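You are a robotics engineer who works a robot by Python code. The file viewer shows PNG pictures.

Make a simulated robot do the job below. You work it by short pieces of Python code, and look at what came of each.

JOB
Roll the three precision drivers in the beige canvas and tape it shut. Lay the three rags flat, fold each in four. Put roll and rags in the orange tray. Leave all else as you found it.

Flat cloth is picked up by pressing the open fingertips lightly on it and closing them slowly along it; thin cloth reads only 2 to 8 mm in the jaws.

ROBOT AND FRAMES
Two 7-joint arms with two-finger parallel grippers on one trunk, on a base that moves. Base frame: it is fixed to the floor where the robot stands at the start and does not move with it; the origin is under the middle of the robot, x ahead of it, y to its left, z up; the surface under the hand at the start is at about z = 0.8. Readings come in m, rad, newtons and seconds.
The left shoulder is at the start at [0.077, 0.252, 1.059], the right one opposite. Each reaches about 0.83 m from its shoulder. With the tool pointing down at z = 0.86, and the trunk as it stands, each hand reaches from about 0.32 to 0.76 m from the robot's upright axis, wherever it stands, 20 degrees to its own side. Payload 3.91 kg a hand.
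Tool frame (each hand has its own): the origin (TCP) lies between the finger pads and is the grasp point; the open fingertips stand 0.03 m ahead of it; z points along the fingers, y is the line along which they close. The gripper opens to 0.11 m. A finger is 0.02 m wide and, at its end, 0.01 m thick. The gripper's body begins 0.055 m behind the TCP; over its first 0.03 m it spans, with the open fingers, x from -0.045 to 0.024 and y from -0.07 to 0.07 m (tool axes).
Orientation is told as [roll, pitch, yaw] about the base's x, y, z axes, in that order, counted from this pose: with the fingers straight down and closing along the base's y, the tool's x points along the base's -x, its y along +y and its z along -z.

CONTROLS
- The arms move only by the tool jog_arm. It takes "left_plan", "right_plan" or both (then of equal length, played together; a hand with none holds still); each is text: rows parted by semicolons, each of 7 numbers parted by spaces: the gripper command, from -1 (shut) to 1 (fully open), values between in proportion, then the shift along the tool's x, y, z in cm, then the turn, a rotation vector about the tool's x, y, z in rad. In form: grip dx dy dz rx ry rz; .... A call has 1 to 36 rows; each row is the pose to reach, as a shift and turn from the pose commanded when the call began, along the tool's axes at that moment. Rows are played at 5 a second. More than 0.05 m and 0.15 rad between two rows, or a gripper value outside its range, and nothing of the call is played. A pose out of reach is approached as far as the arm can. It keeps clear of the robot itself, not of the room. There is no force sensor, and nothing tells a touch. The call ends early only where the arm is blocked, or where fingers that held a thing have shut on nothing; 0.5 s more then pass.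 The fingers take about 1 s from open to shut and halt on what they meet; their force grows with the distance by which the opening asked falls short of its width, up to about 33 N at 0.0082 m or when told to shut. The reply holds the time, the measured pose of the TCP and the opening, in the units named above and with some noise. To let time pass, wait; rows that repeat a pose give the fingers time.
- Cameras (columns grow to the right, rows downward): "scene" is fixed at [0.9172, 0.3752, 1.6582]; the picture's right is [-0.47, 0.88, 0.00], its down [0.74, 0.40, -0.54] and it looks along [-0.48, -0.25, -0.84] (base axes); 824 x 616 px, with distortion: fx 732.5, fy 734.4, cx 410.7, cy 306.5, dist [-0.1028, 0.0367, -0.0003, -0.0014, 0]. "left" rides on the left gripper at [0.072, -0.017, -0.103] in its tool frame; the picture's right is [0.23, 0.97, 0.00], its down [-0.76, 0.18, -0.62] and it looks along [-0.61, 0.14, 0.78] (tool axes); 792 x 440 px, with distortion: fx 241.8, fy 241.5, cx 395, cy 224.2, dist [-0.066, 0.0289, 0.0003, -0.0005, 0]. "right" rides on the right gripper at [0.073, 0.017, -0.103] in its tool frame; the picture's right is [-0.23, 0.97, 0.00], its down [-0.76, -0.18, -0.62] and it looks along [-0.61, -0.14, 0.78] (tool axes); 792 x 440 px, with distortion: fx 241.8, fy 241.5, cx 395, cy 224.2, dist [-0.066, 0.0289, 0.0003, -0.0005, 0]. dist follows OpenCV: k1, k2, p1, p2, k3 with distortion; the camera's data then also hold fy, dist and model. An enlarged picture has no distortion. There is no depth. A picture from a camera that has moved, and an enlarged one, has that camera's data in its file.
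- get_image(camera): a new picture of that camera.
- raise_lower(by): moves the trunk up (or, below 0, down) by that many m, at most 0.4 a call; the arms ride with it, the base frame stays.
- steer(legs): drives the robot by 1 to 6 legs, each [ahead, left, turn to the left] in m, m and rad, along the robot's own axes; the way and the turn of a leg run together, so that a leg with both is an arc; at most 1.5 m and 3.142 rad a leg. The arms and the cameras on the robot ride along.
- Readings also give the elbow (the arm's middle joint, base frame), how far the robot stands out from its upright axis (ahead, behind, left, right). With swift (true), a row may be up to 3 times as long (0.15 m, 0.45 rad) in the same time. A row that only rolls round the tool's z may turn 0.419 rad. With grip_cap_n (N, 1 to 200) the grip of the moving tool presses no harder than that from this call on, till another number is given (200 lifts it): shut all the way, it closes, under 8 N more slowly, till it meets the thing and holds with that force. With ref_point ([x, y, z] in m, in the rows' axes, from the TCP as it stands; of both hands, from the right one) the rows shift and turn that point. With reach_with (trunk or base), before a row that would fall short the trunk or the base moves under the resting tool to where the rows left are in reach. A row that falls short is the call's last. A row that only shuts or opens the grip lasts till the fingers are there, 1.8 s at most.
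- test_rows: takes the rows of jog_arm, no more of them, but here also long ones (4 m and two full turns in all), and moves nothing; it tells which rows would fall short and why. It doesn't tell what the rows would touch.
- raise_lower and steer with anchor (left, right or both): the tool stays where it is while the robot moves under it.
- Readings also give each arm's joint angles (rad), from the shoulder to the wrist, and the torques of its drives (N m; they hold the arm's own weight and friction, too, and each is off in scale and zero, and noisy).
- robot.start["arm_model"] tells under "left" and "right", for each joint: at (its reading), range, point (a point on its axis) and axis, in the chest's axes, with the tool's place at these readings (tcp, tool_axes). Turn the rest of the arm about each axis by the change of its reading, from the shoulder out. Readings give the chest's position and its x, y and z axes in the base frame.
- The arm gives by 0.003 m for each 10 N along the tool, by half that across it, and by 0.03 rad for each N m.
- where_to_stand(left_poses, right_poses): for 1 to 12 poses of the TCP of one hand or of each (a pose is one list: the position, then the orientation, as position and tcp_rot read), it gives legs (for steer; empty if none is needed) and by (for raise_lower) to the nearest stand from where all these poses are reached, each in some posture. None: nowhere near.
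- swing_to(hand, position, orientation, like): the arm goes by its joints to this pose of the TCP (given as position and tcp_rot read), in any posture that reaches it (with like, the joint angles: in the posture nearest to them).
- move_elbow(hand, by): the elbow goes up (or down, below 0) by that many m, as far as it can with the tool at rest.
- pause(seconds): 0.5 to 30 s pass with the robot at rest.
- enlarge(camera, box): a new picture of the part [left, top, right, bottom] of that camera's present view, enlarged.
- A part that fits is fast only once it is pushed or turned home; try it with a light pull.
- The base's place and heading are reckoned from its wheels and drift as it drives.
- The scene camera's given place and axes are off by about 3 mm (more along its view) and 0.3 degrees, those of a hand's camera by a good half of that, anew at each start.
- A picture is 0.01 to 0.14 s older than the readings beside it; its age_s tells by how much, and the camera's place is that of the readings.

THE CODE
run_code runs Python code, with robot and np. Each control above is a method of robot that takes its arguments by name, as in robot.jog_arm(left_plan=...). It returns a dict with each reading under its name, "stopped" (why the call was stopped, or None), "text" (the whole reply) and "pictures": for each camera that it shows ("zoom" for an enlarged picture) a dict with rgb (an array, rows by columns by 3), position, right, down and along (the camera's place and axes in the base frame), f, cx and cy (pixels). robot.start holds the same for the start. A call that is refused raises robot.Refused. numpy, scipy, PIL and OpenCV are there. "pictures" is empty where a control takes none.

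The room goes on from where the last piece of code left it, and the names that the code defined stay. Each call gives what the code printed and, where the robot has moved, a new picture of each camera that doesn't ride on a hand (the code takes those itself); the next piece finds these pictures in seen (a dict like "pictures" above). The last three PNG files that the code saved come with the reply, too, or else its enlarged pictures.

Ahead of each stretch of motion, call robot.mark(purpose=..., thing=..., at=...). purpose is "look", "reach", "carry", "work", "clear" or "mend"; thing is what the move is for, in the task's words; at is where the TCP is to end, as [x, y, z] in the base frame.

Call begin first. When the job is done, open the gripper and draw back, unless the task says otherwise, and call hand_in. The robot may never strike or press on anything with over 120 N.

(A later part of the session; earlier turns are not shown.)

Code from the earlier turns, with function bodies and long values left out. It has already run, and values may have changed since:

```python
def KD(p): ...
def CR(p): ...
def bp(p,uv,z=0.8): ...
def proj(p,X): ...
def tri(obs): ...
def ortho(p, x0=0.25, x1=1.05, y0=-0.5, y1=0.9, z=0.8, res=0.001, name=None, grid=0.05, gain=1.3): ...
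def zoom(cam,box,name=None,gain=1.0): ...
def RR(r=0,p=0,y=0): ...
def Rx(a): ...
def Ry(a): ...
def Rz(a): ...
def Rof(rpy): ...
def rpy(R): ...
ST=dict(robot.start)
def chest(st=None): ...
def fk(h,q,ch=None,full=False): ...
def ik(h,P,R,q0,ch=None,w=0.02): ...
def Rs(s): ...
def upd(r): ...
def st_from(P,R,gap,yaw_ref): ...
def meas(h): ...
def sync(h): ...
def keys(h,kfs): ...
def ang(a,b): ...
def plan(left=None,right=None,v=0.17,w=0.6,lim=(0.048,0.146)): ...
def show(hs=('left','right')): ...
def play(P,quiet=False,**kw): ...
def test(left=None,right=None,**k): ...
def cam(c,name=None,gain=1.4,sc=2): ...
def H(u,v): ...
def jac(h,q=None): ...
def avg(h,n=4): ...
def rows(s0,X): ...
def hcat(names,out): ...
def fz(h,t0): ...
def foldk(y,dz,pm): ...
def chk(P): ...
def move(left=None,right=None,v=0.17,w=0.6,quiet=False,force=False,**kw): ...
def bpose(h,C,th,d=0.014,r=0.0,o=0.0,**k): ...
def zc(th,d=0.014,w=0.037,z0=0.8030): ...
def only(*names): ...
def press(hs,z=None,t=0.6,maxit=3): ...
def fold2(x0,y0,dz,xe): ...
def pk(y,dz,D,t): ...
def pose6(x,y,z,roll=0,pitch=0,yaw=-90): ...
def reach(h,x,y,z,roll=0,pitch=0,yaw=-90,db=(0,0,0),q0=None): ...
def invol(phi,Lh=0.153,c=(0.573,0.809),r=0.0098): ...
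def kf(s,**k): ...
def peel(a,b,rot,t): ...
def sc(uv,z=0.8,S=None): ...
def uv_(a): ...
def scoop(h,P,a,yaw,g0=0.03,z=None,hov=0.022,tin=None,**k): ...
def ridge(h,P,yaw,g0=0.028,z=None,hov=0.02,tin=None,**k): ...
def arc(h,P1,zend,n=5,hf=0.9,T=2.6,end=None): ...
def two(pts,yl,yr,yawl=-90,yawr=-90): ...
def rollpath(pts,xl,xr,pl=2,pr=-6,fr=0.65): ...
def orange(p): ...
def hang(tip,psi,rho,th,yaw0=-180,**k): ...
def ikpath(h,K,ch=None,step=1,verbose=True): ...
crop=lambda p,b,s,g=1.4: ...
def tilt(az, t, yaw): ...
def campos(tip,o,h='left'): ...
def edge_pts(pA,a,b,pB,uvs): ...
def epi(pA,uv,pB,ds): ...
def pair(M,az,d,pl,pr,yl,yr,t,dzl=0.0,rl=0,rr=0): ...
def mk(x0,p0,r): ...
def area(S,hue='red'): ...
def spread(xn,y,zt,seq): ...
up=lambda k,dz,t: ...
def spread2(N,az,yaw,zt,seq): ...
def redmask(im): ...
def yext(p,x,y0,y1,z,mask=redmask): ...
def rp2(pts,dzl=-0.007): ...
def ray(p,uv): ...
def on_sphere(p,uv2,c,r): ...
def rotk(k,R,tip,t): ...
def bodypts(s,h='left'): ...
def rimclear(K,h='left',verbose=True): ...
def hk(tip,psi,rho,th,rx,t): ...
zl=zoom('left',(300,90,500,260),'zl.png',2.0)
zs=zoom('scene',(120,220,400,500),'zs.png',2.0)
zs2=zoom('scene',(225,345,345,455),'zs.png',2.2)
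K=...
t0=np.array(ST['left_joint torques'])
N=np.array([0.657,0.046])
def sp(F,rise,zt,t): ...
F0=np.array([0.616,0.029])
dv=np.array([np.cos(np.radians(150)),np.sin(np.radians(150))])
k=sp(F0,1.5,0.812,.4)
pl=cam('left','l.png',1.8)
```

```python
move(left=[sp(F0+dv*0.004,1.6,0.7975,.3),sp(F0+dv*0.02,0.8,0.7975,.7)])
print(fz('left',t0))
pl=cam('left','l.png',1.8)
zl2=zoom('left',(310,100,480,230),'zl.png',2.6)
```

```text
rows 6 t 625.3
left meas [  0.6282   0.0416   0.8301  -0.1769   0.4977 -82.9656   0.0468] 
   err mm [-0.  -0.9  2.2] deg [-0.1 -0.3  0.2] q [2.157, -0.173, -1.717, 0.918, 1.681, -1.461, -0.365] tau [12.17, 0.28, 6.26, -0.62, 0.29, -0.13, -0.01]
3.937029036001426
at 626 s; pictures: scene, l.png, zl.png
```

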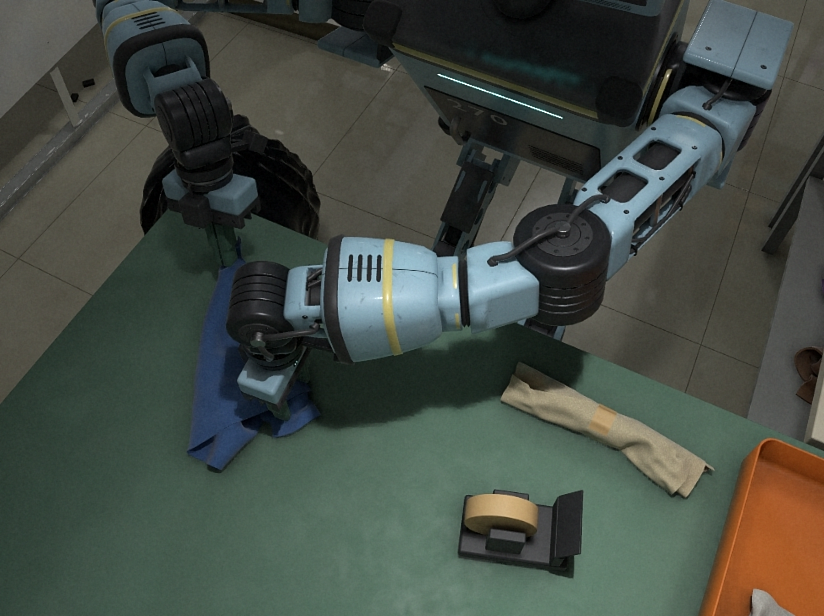

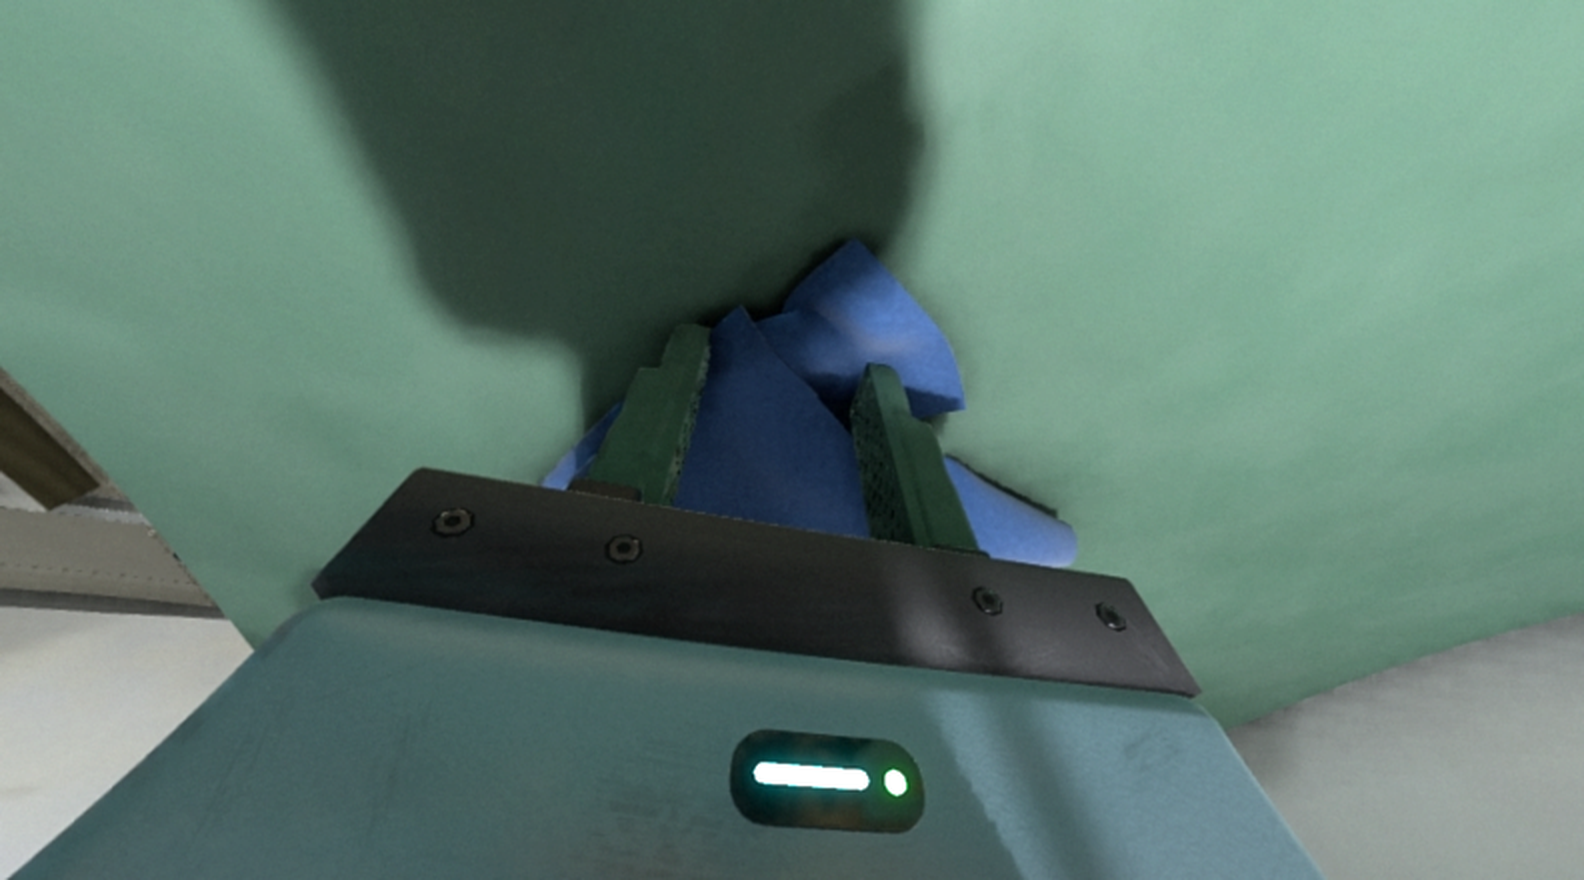

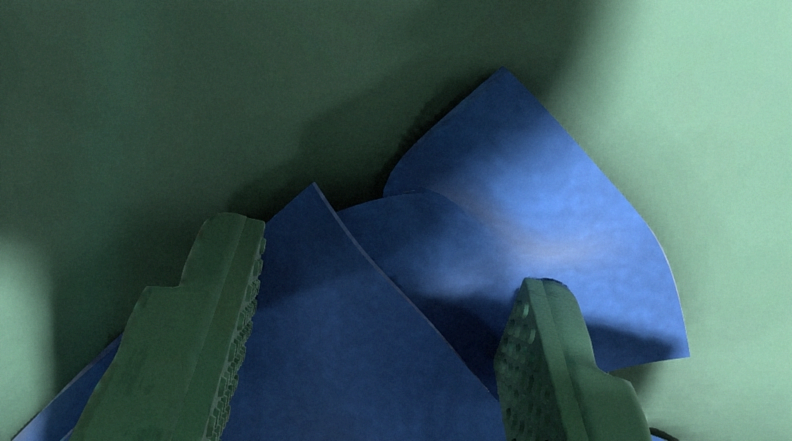

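```python
move(left=[sp(F0+dv*0.019,-2.2,0.7985,.4),sp(F0+dv*0.033,-2.6,0.7982,.7)])
print(fz('left',t0))
pl=cam('left','l.png',1.8)
zl2=zoom('left',(300,100,470,230),'zl.png',2.6)
```

```text
rows 6 t 627.4
left meas [  0.621    0.0452   0.8302  -0.4966  -2.1245 -89.4773   0.06  ] 
   err mm [-0.1 -0.5  3.4] deg [-0.5  0.   0.1] q [2.166, -0.126, -1.719, 1.042, 1.635, -1.429, -0.401] tau [11.39, 0.31, 5.8, -0.85, 0.0, -0.27, 0.01]
5.531650345372097
at 628 s; pictures: scene, l.png, zl.png
```

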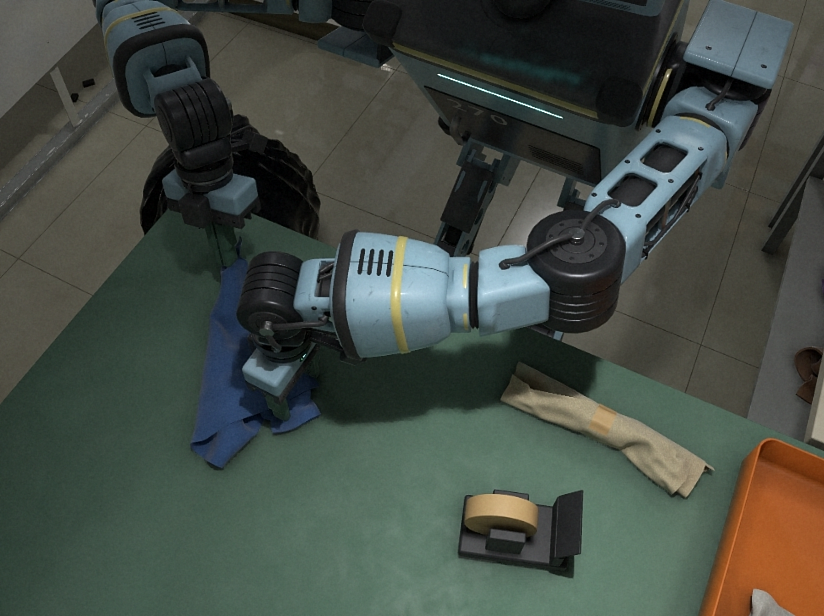

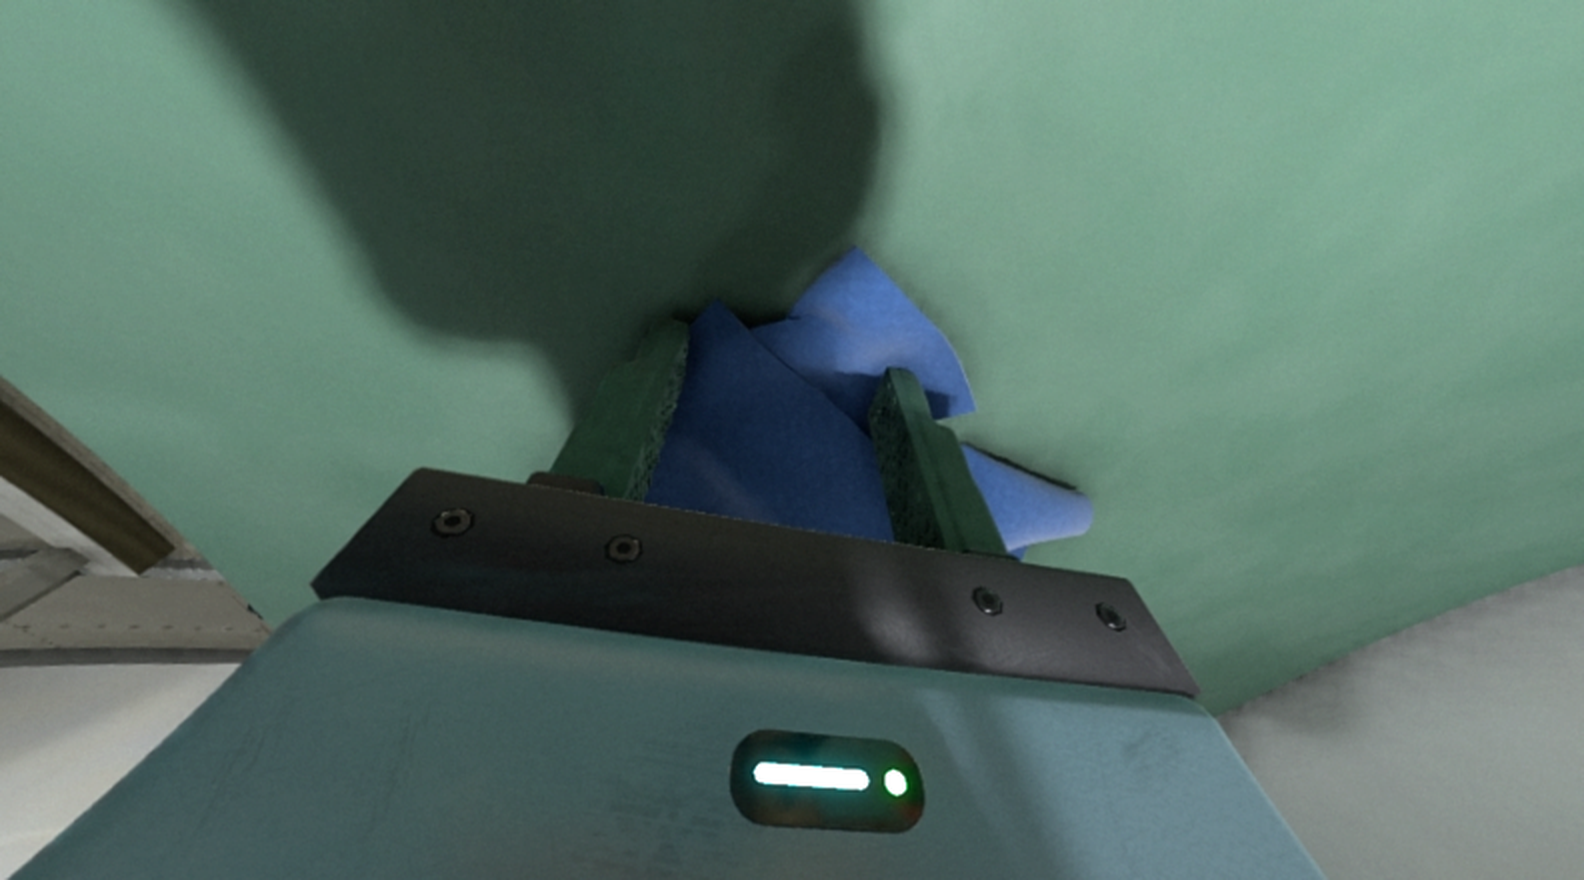

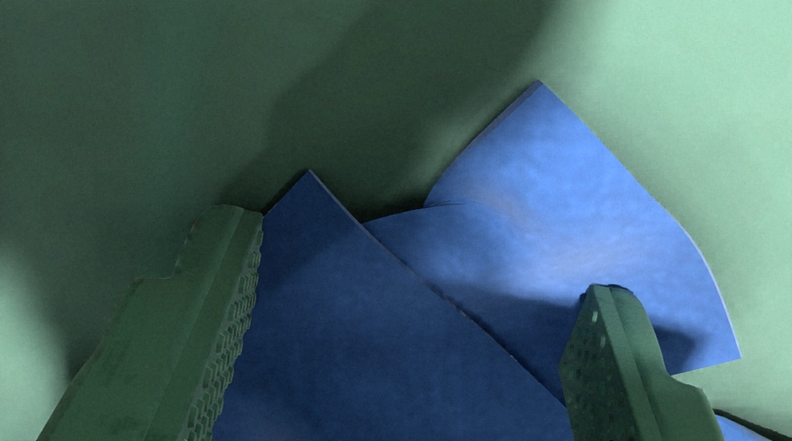

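```python
move(left=[sp(F0+dv*0.034,-1.0,0.7972,.3),sp(F0+dv*0.055,-1.6,0.7970,1.0)])
print(fz('left',t0))
pl=cam('left','l.png',1.8)
zl2=zoom('left',(290,100,480,240),'zl.png',2.6)
```

```text
rows 7 t 629.3
left meas [  0.6121   0.0502   0.829   -0.4118  -1.0477 -96.7088   0.079 ] 
   err mm [-0.1 -1.1  2.9] deg [-0.3 -0.   0. ] q [2.161, -0.098, -1.709, 1.094, 1.634, -1.44, -0.503] tau [11.29, -0.14, 6.02, -1.07, 0.07, -0.36, -0.04]
5.497737517898814
at 629 s; pictures: scene, l.png, zl.png
```

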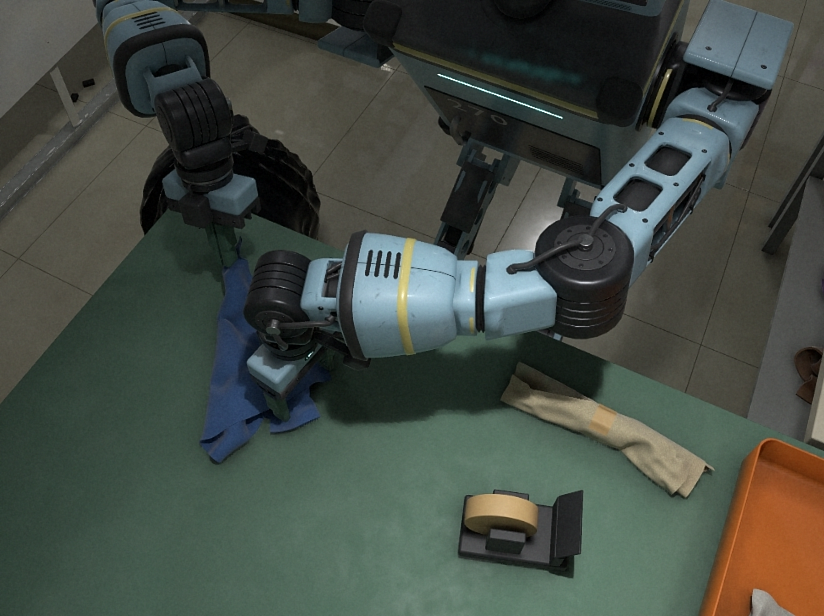

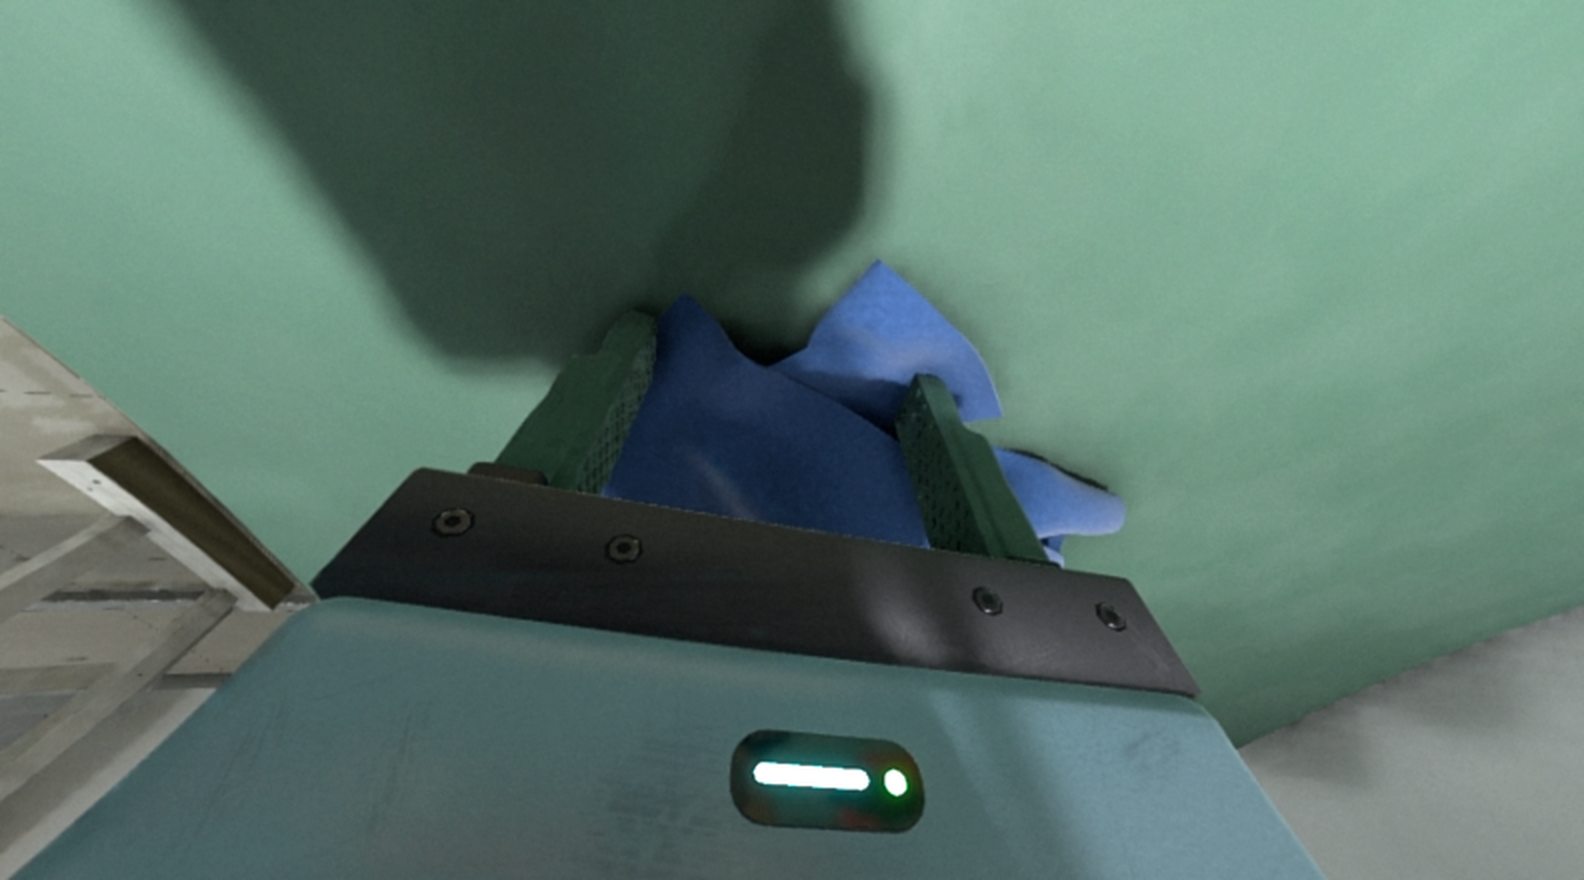

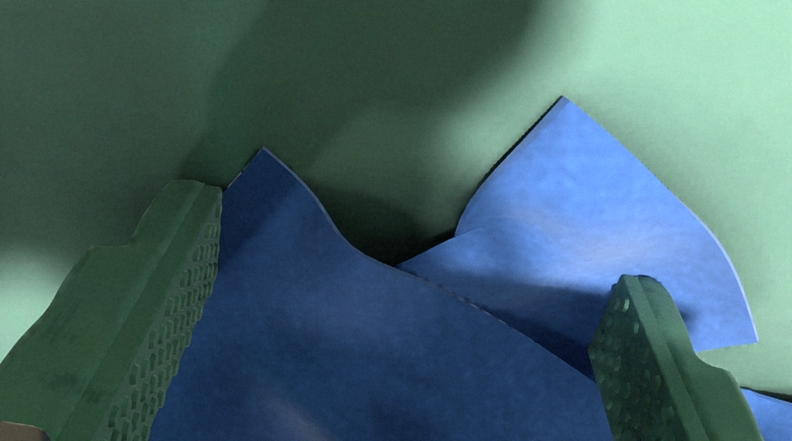

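```python
Fe=N+0.114*np.array([np.cos(np.radians(172)),np.sin(np.radians(172))])
k1=sp(Fe,-2.2,0.7972,1.0)
k2=dict(tip=[k1['tip'][0],k1['tip'][1],0.825],t=.4)
k3=dict(tip=[0.575,0.055,0.85],roll=0,pitch=0,yaw=-70,g=0.06,t=.8)
move(left=[k1,k2,k3])
pl=cam('left','l.png',1.8)
zl2=zoom('left',(290,100,500,260),'zl.png',2.6)
ortho(pl,0.49,0.70,-0.06,0.14,0.803,0.00025,'o.png',grid=0.02,gain=2.4);
```

```text
rows 12 t 632.2
left meas [  0.5744   0.0545   0.88    -0.0821  -0.2745 -69.7857   0.0636] 
   err mm [-0.6 -0.5  0. ] deg [-0.1 -0.3  0.2] q [2.271, -0.035, -1.688, 1.297, 1.723, -1.487, 0.098] tau [13.38, 1.52, 9.41, -1.22, -0.02, 0.12, 0.08]
at 632 s; pictures: scene, l.png, zl.png, o.png
```

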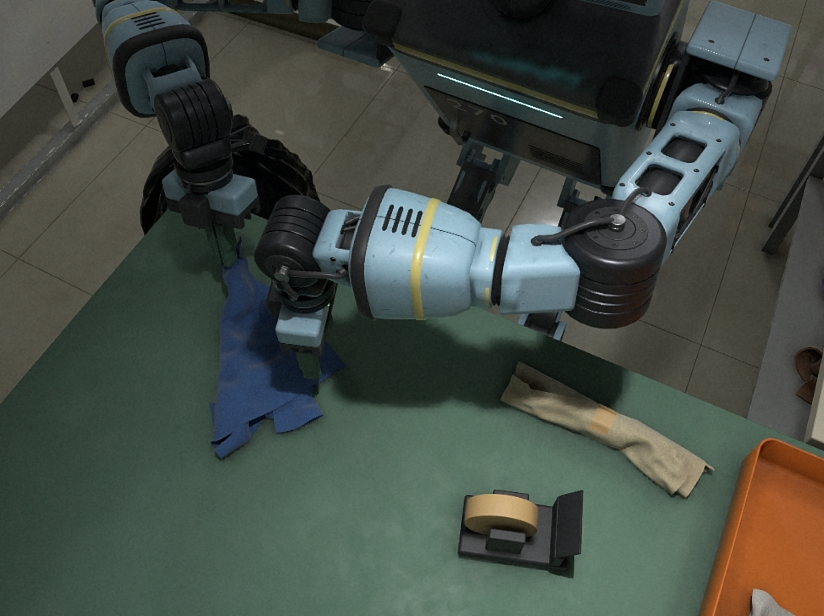

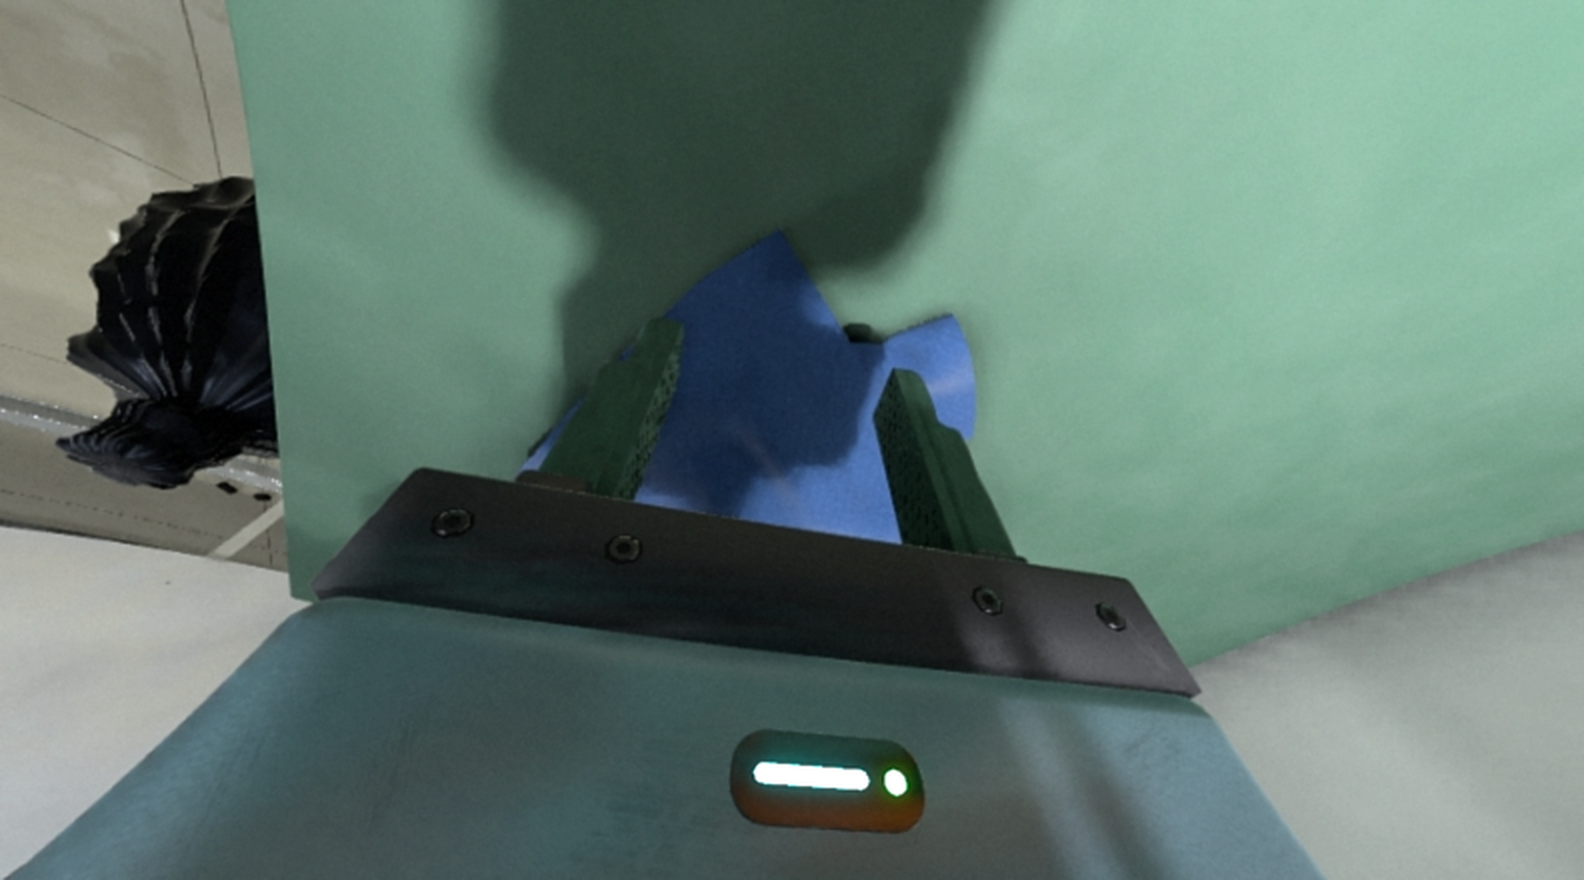

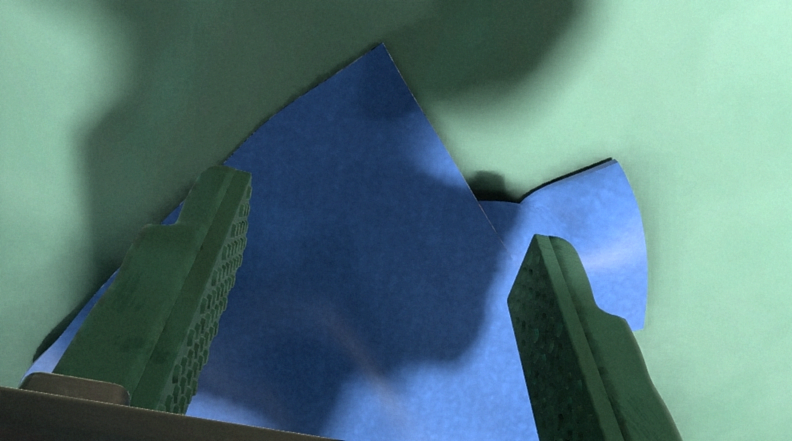

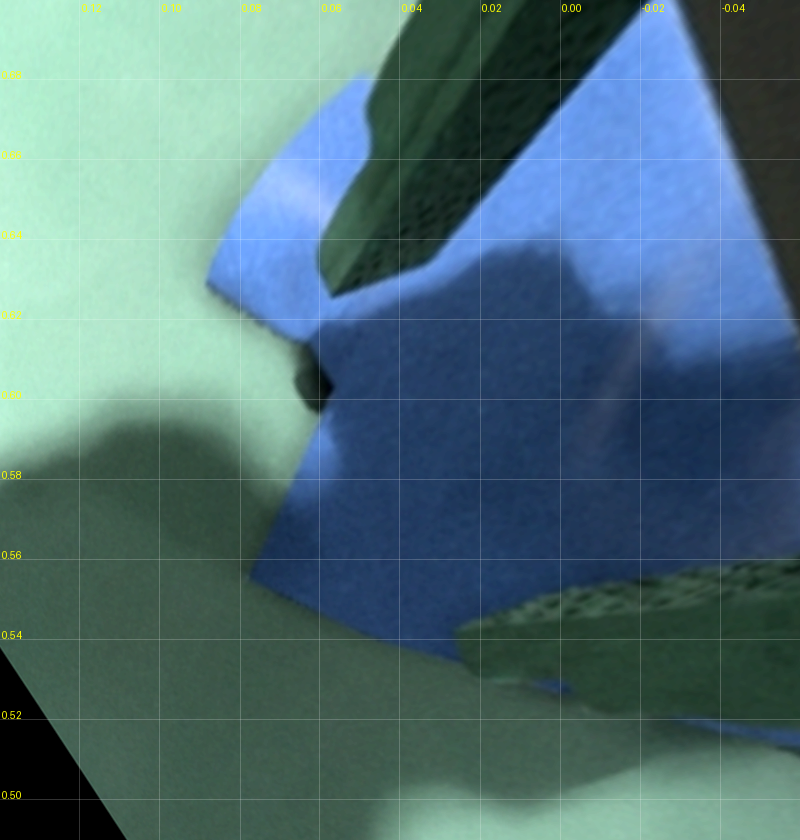

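```python
robot.mark(purpose="reach",thing="blue rag's second corner",at=[0.5624,0.039,0.826])
move(left=[dict(tip=[0.5624,0.039,0.812],yaw=-49,g=0.0415,t=.8)])
t0=np.array(ST['left_joint torques'])
move(left=[dict(tip=[0.5624,0.039,0.7958],t=.6)])
f=fz('left',t0);print(f)
pl=cam('left','l.png',1.8)
zl2=zoom('left',(310,100,490,240),'zl.png',2.6)
```

```text
rows 4 t 633.5
left meas [  0.5615   0.0381   0.8417  -0.1617   0.0113 -48.988    0.0415] 
   err mm [-0.9 -0.9 -0.3] deg [-0.2  0.   0. ] q [2.21, -0.077, -1.724, 1.29, 1.681, -1.436, 0.499] tau [12.73, 1.4, 9.26, -1.09, 0.03, 0.07, 0.1]
rows 3 t 634.3
left meas [  0.562    0.0383   0.8284  -0.2483  -0.0634 -49.1026   0.0415] 
   err mm [-0.4 -0.7  2.6] deg [-0.2 -0.1 -0.1] q [2.203, -0.082, -1.756, 1.285, 1.681, -1.403, 0.494] tau [11.23, -0.15, 7.26, -1.29, 0.01, 0.17, 0.11]
4.548749130606154
at 635 s; pictures: scene, l.png, zl.png
```

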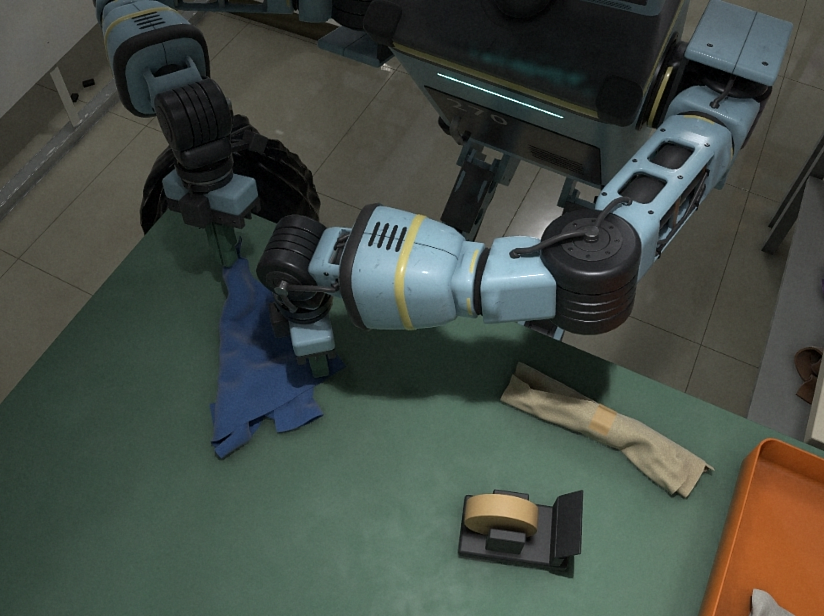

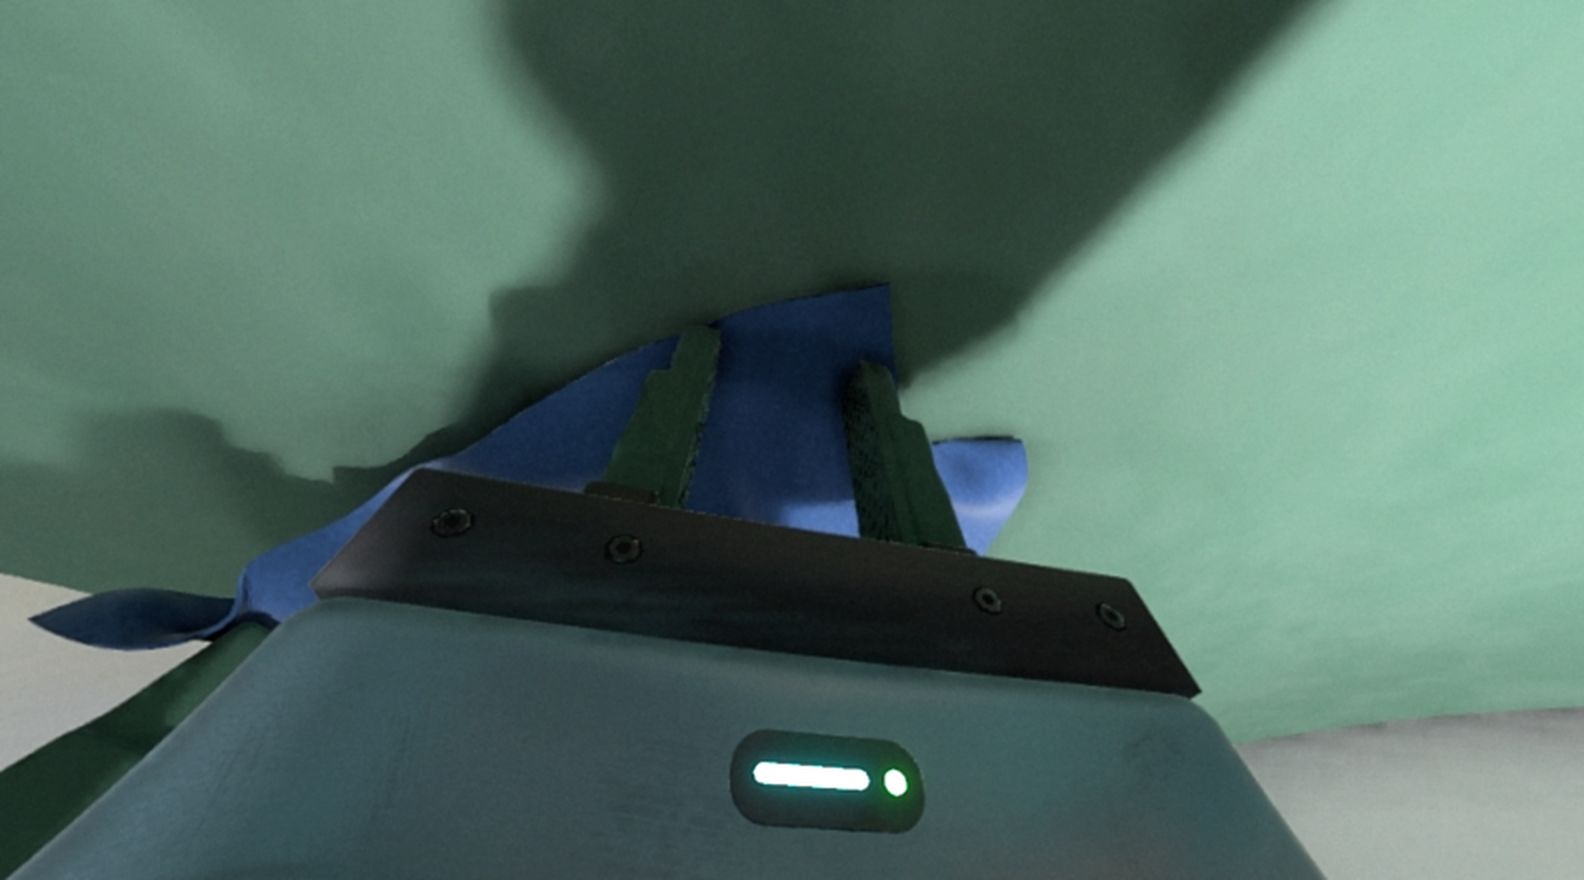

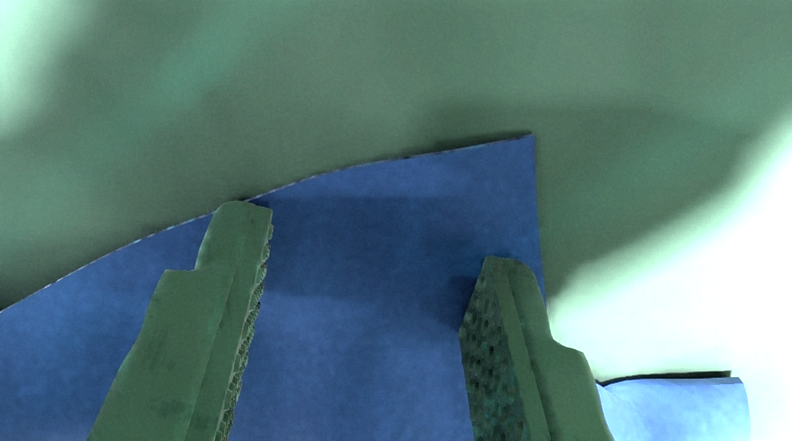

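```python
move(left=[dict(g=0.013,t=1.4),dict(g=0.0,t=.4)])
pl=cam('left','l.png',1.8)
zl2=zoom('left',(310,100,490,240),'zl.png',2.6)
```

```text
rows 9 t 638.2
left meas [  0.5623   0.0383   0.8284  -0.1401  -0.2749 -48.8154   0.0089] 
   err mm [-0.1 -0.7  2.6] deg [-0.1 -0.3  0.2] q [2.201, -0.08, -1.754, 1.286, 1.676, -1.403, 0.501] tau [11.28, 0.26, 6.05, -1.06, 0.21, -0.31, 0.09]
at 638 s; pictures: scene, l.png, zl.png
```

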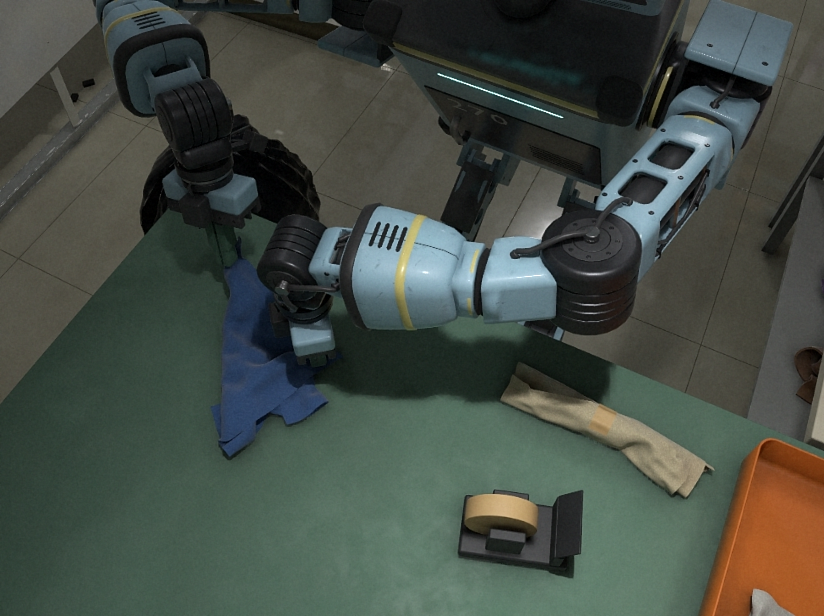

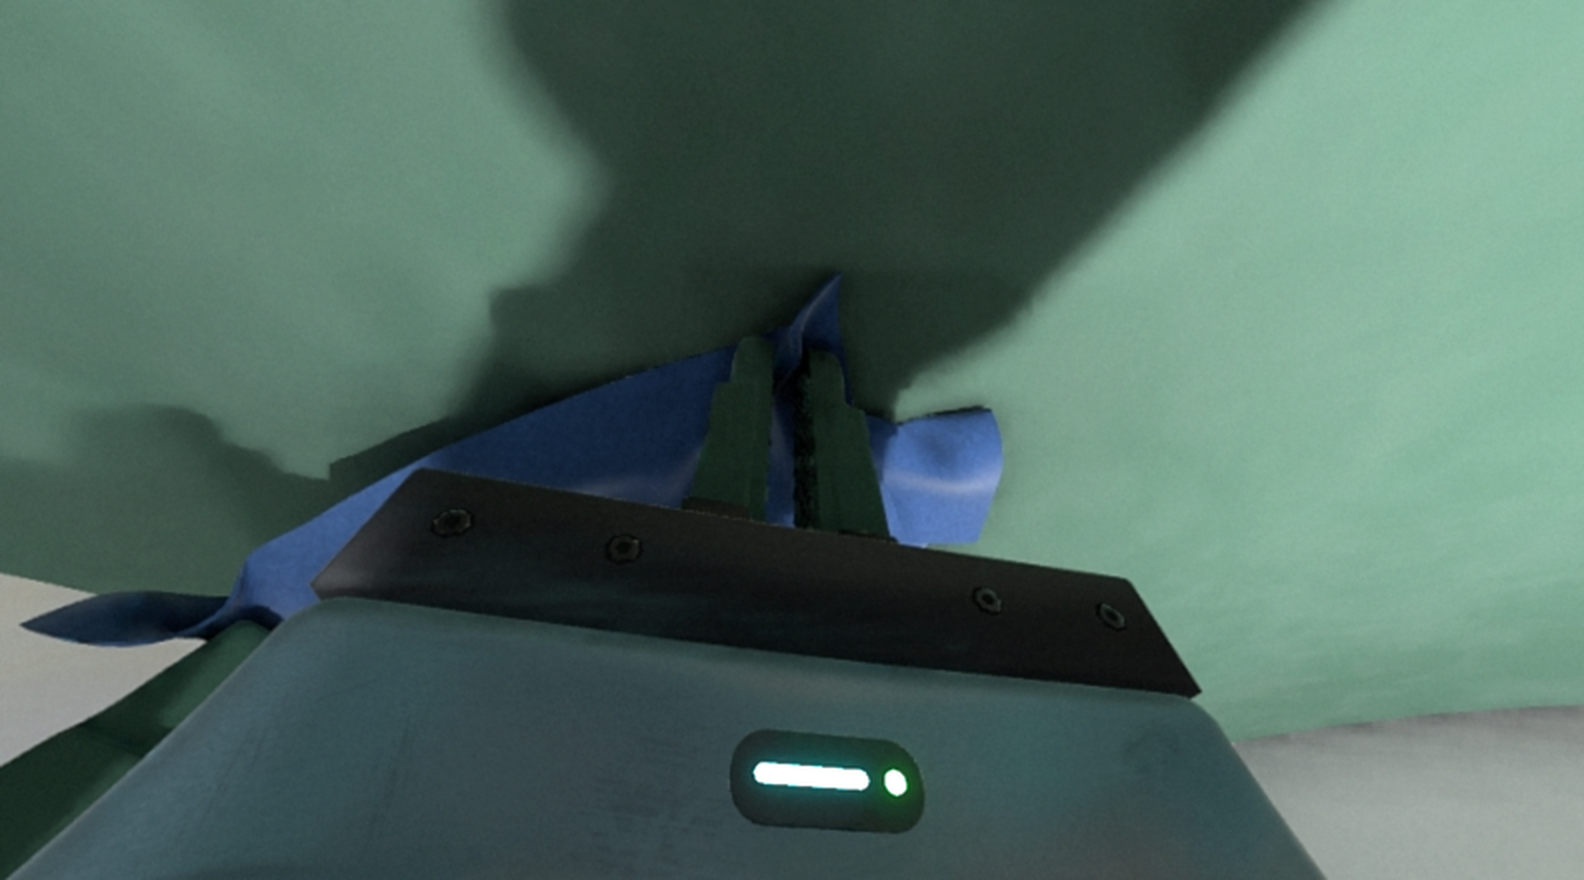

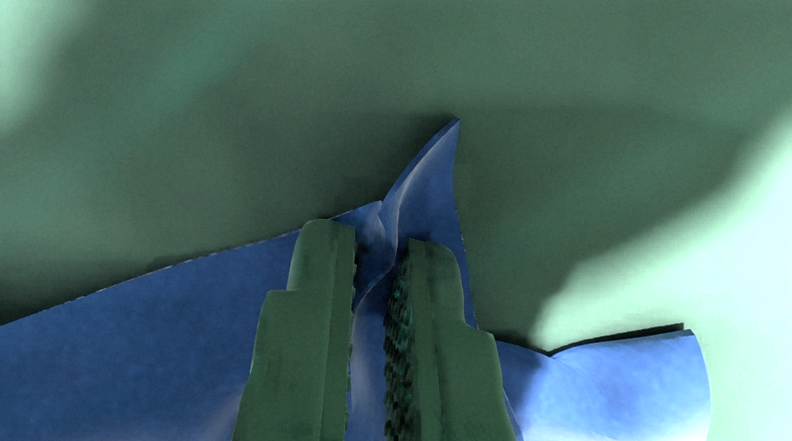

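```python
zl2=zoom('left',(350,130,450,265),'zl.png',3.6)
zs=zoom('scene',(200,290,380,470),'zs.png',2.4)
pr=cam('right','r.png',2.0)
```

```text
at 638 s; pictures: zl.png, zs.png, r.png
```

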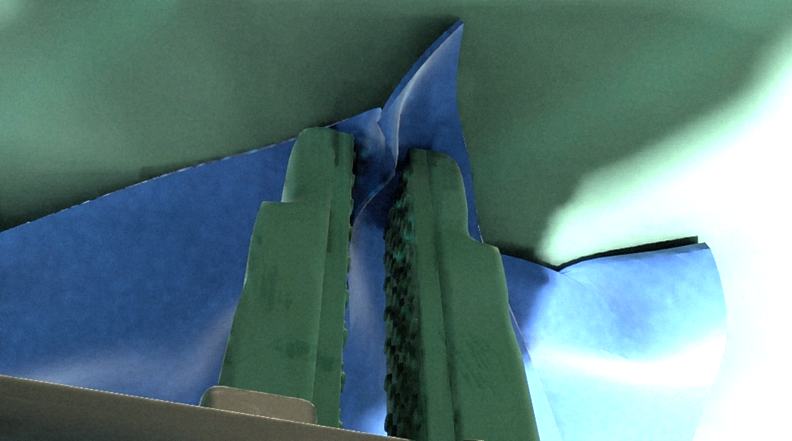

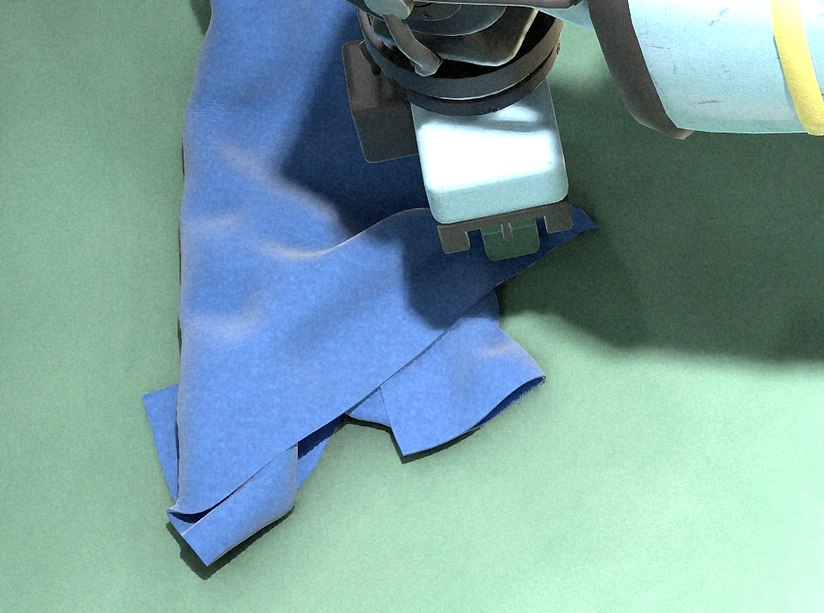

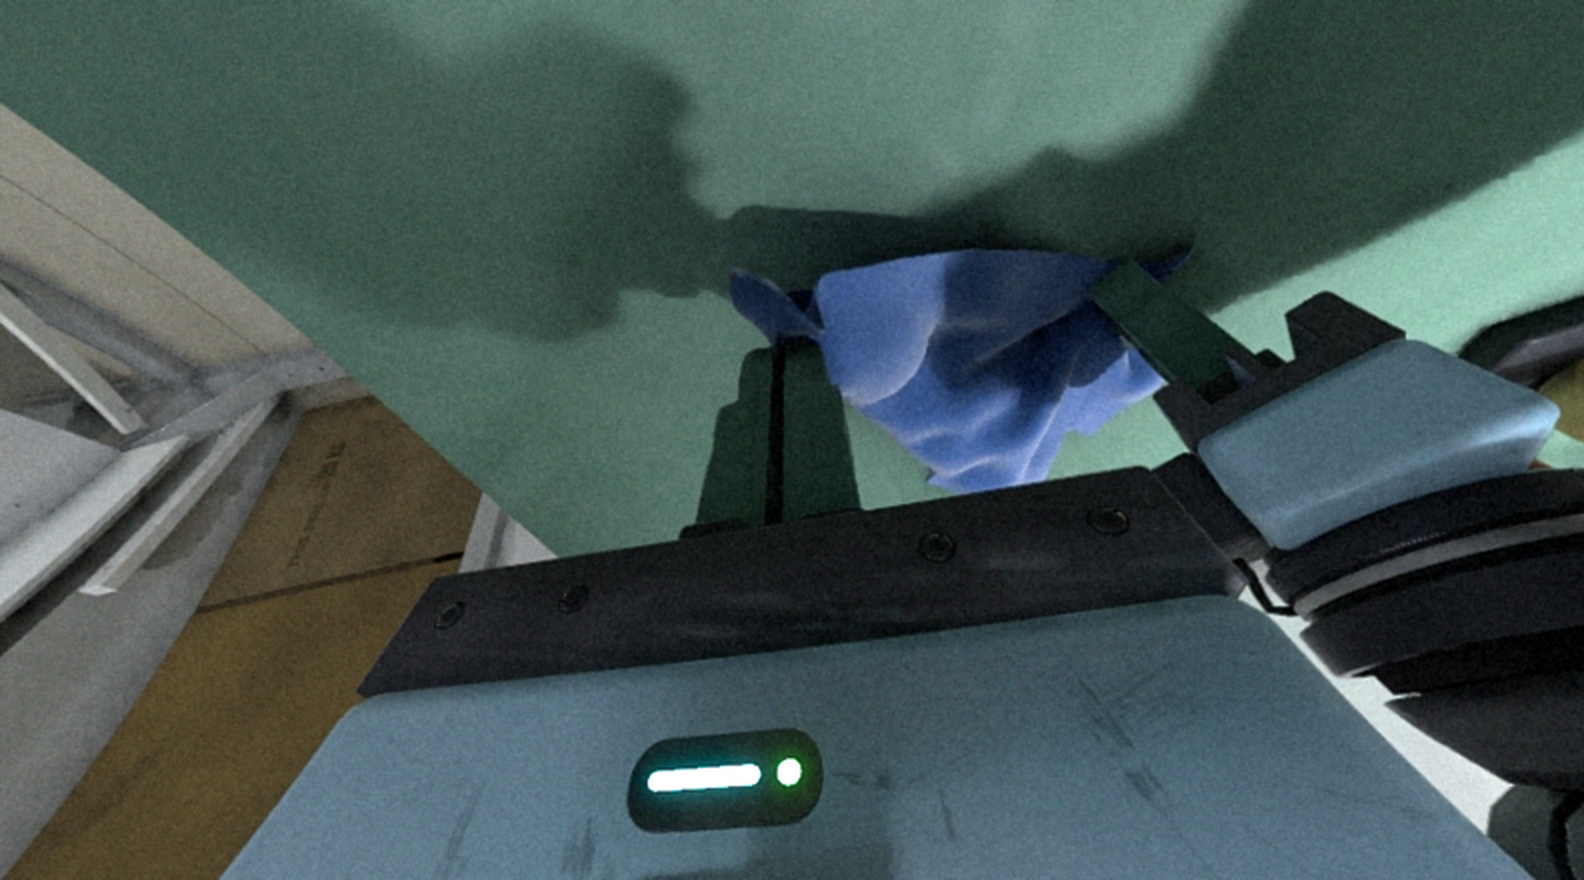

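```python
robot.mark(purpose="work",thing="blue rag, lift by two corners",at=[0.57,0.05,0.90])
move(left=[dict(tip=[0.565,0.05,0.87],t=.8)],right=[dict(tip=[0.525,-0.122,0.875],t=.8)])
zl2=zoom('left',(310,100,490,260),'zl.png',2.6)
zs=zoom('scene',(180,260,380,470),'zs.png',2.4)
pr=cam('right','r.png',2.0)
```

```text
rows 4 t 639.4
left meas [  0.5647   0.05     0.9009   0.0755  -0.0862 -48.8161   0.0086] 
   err mm [-0.3  0.   0.9] deg [ 0.1 -0.1  0.2] q [2.316, -0.042, -1.676, 1.312, 1.763, -1.51, 0.485] tau [12.76, 1.08, 9.2, -1.8, 0.12, -0.02, 0.01]
right meas [  0.5188  -0.1262   0.9043   6.8797 -12.1326   4.2239   0.0019] 
   err mm [ 0.1 -0.6  0.2] deg [-0.1  0.1 -0. ] q [2.442, 1.114, -1.787, 2.203, -1.566, 1.33, -2.136] tau [12.24, -3.21, 7.74, -2.07, 0.08, -0.03, -0.16]
at 640 s; pictures: scene, zl.png, zs.png, r.png
```

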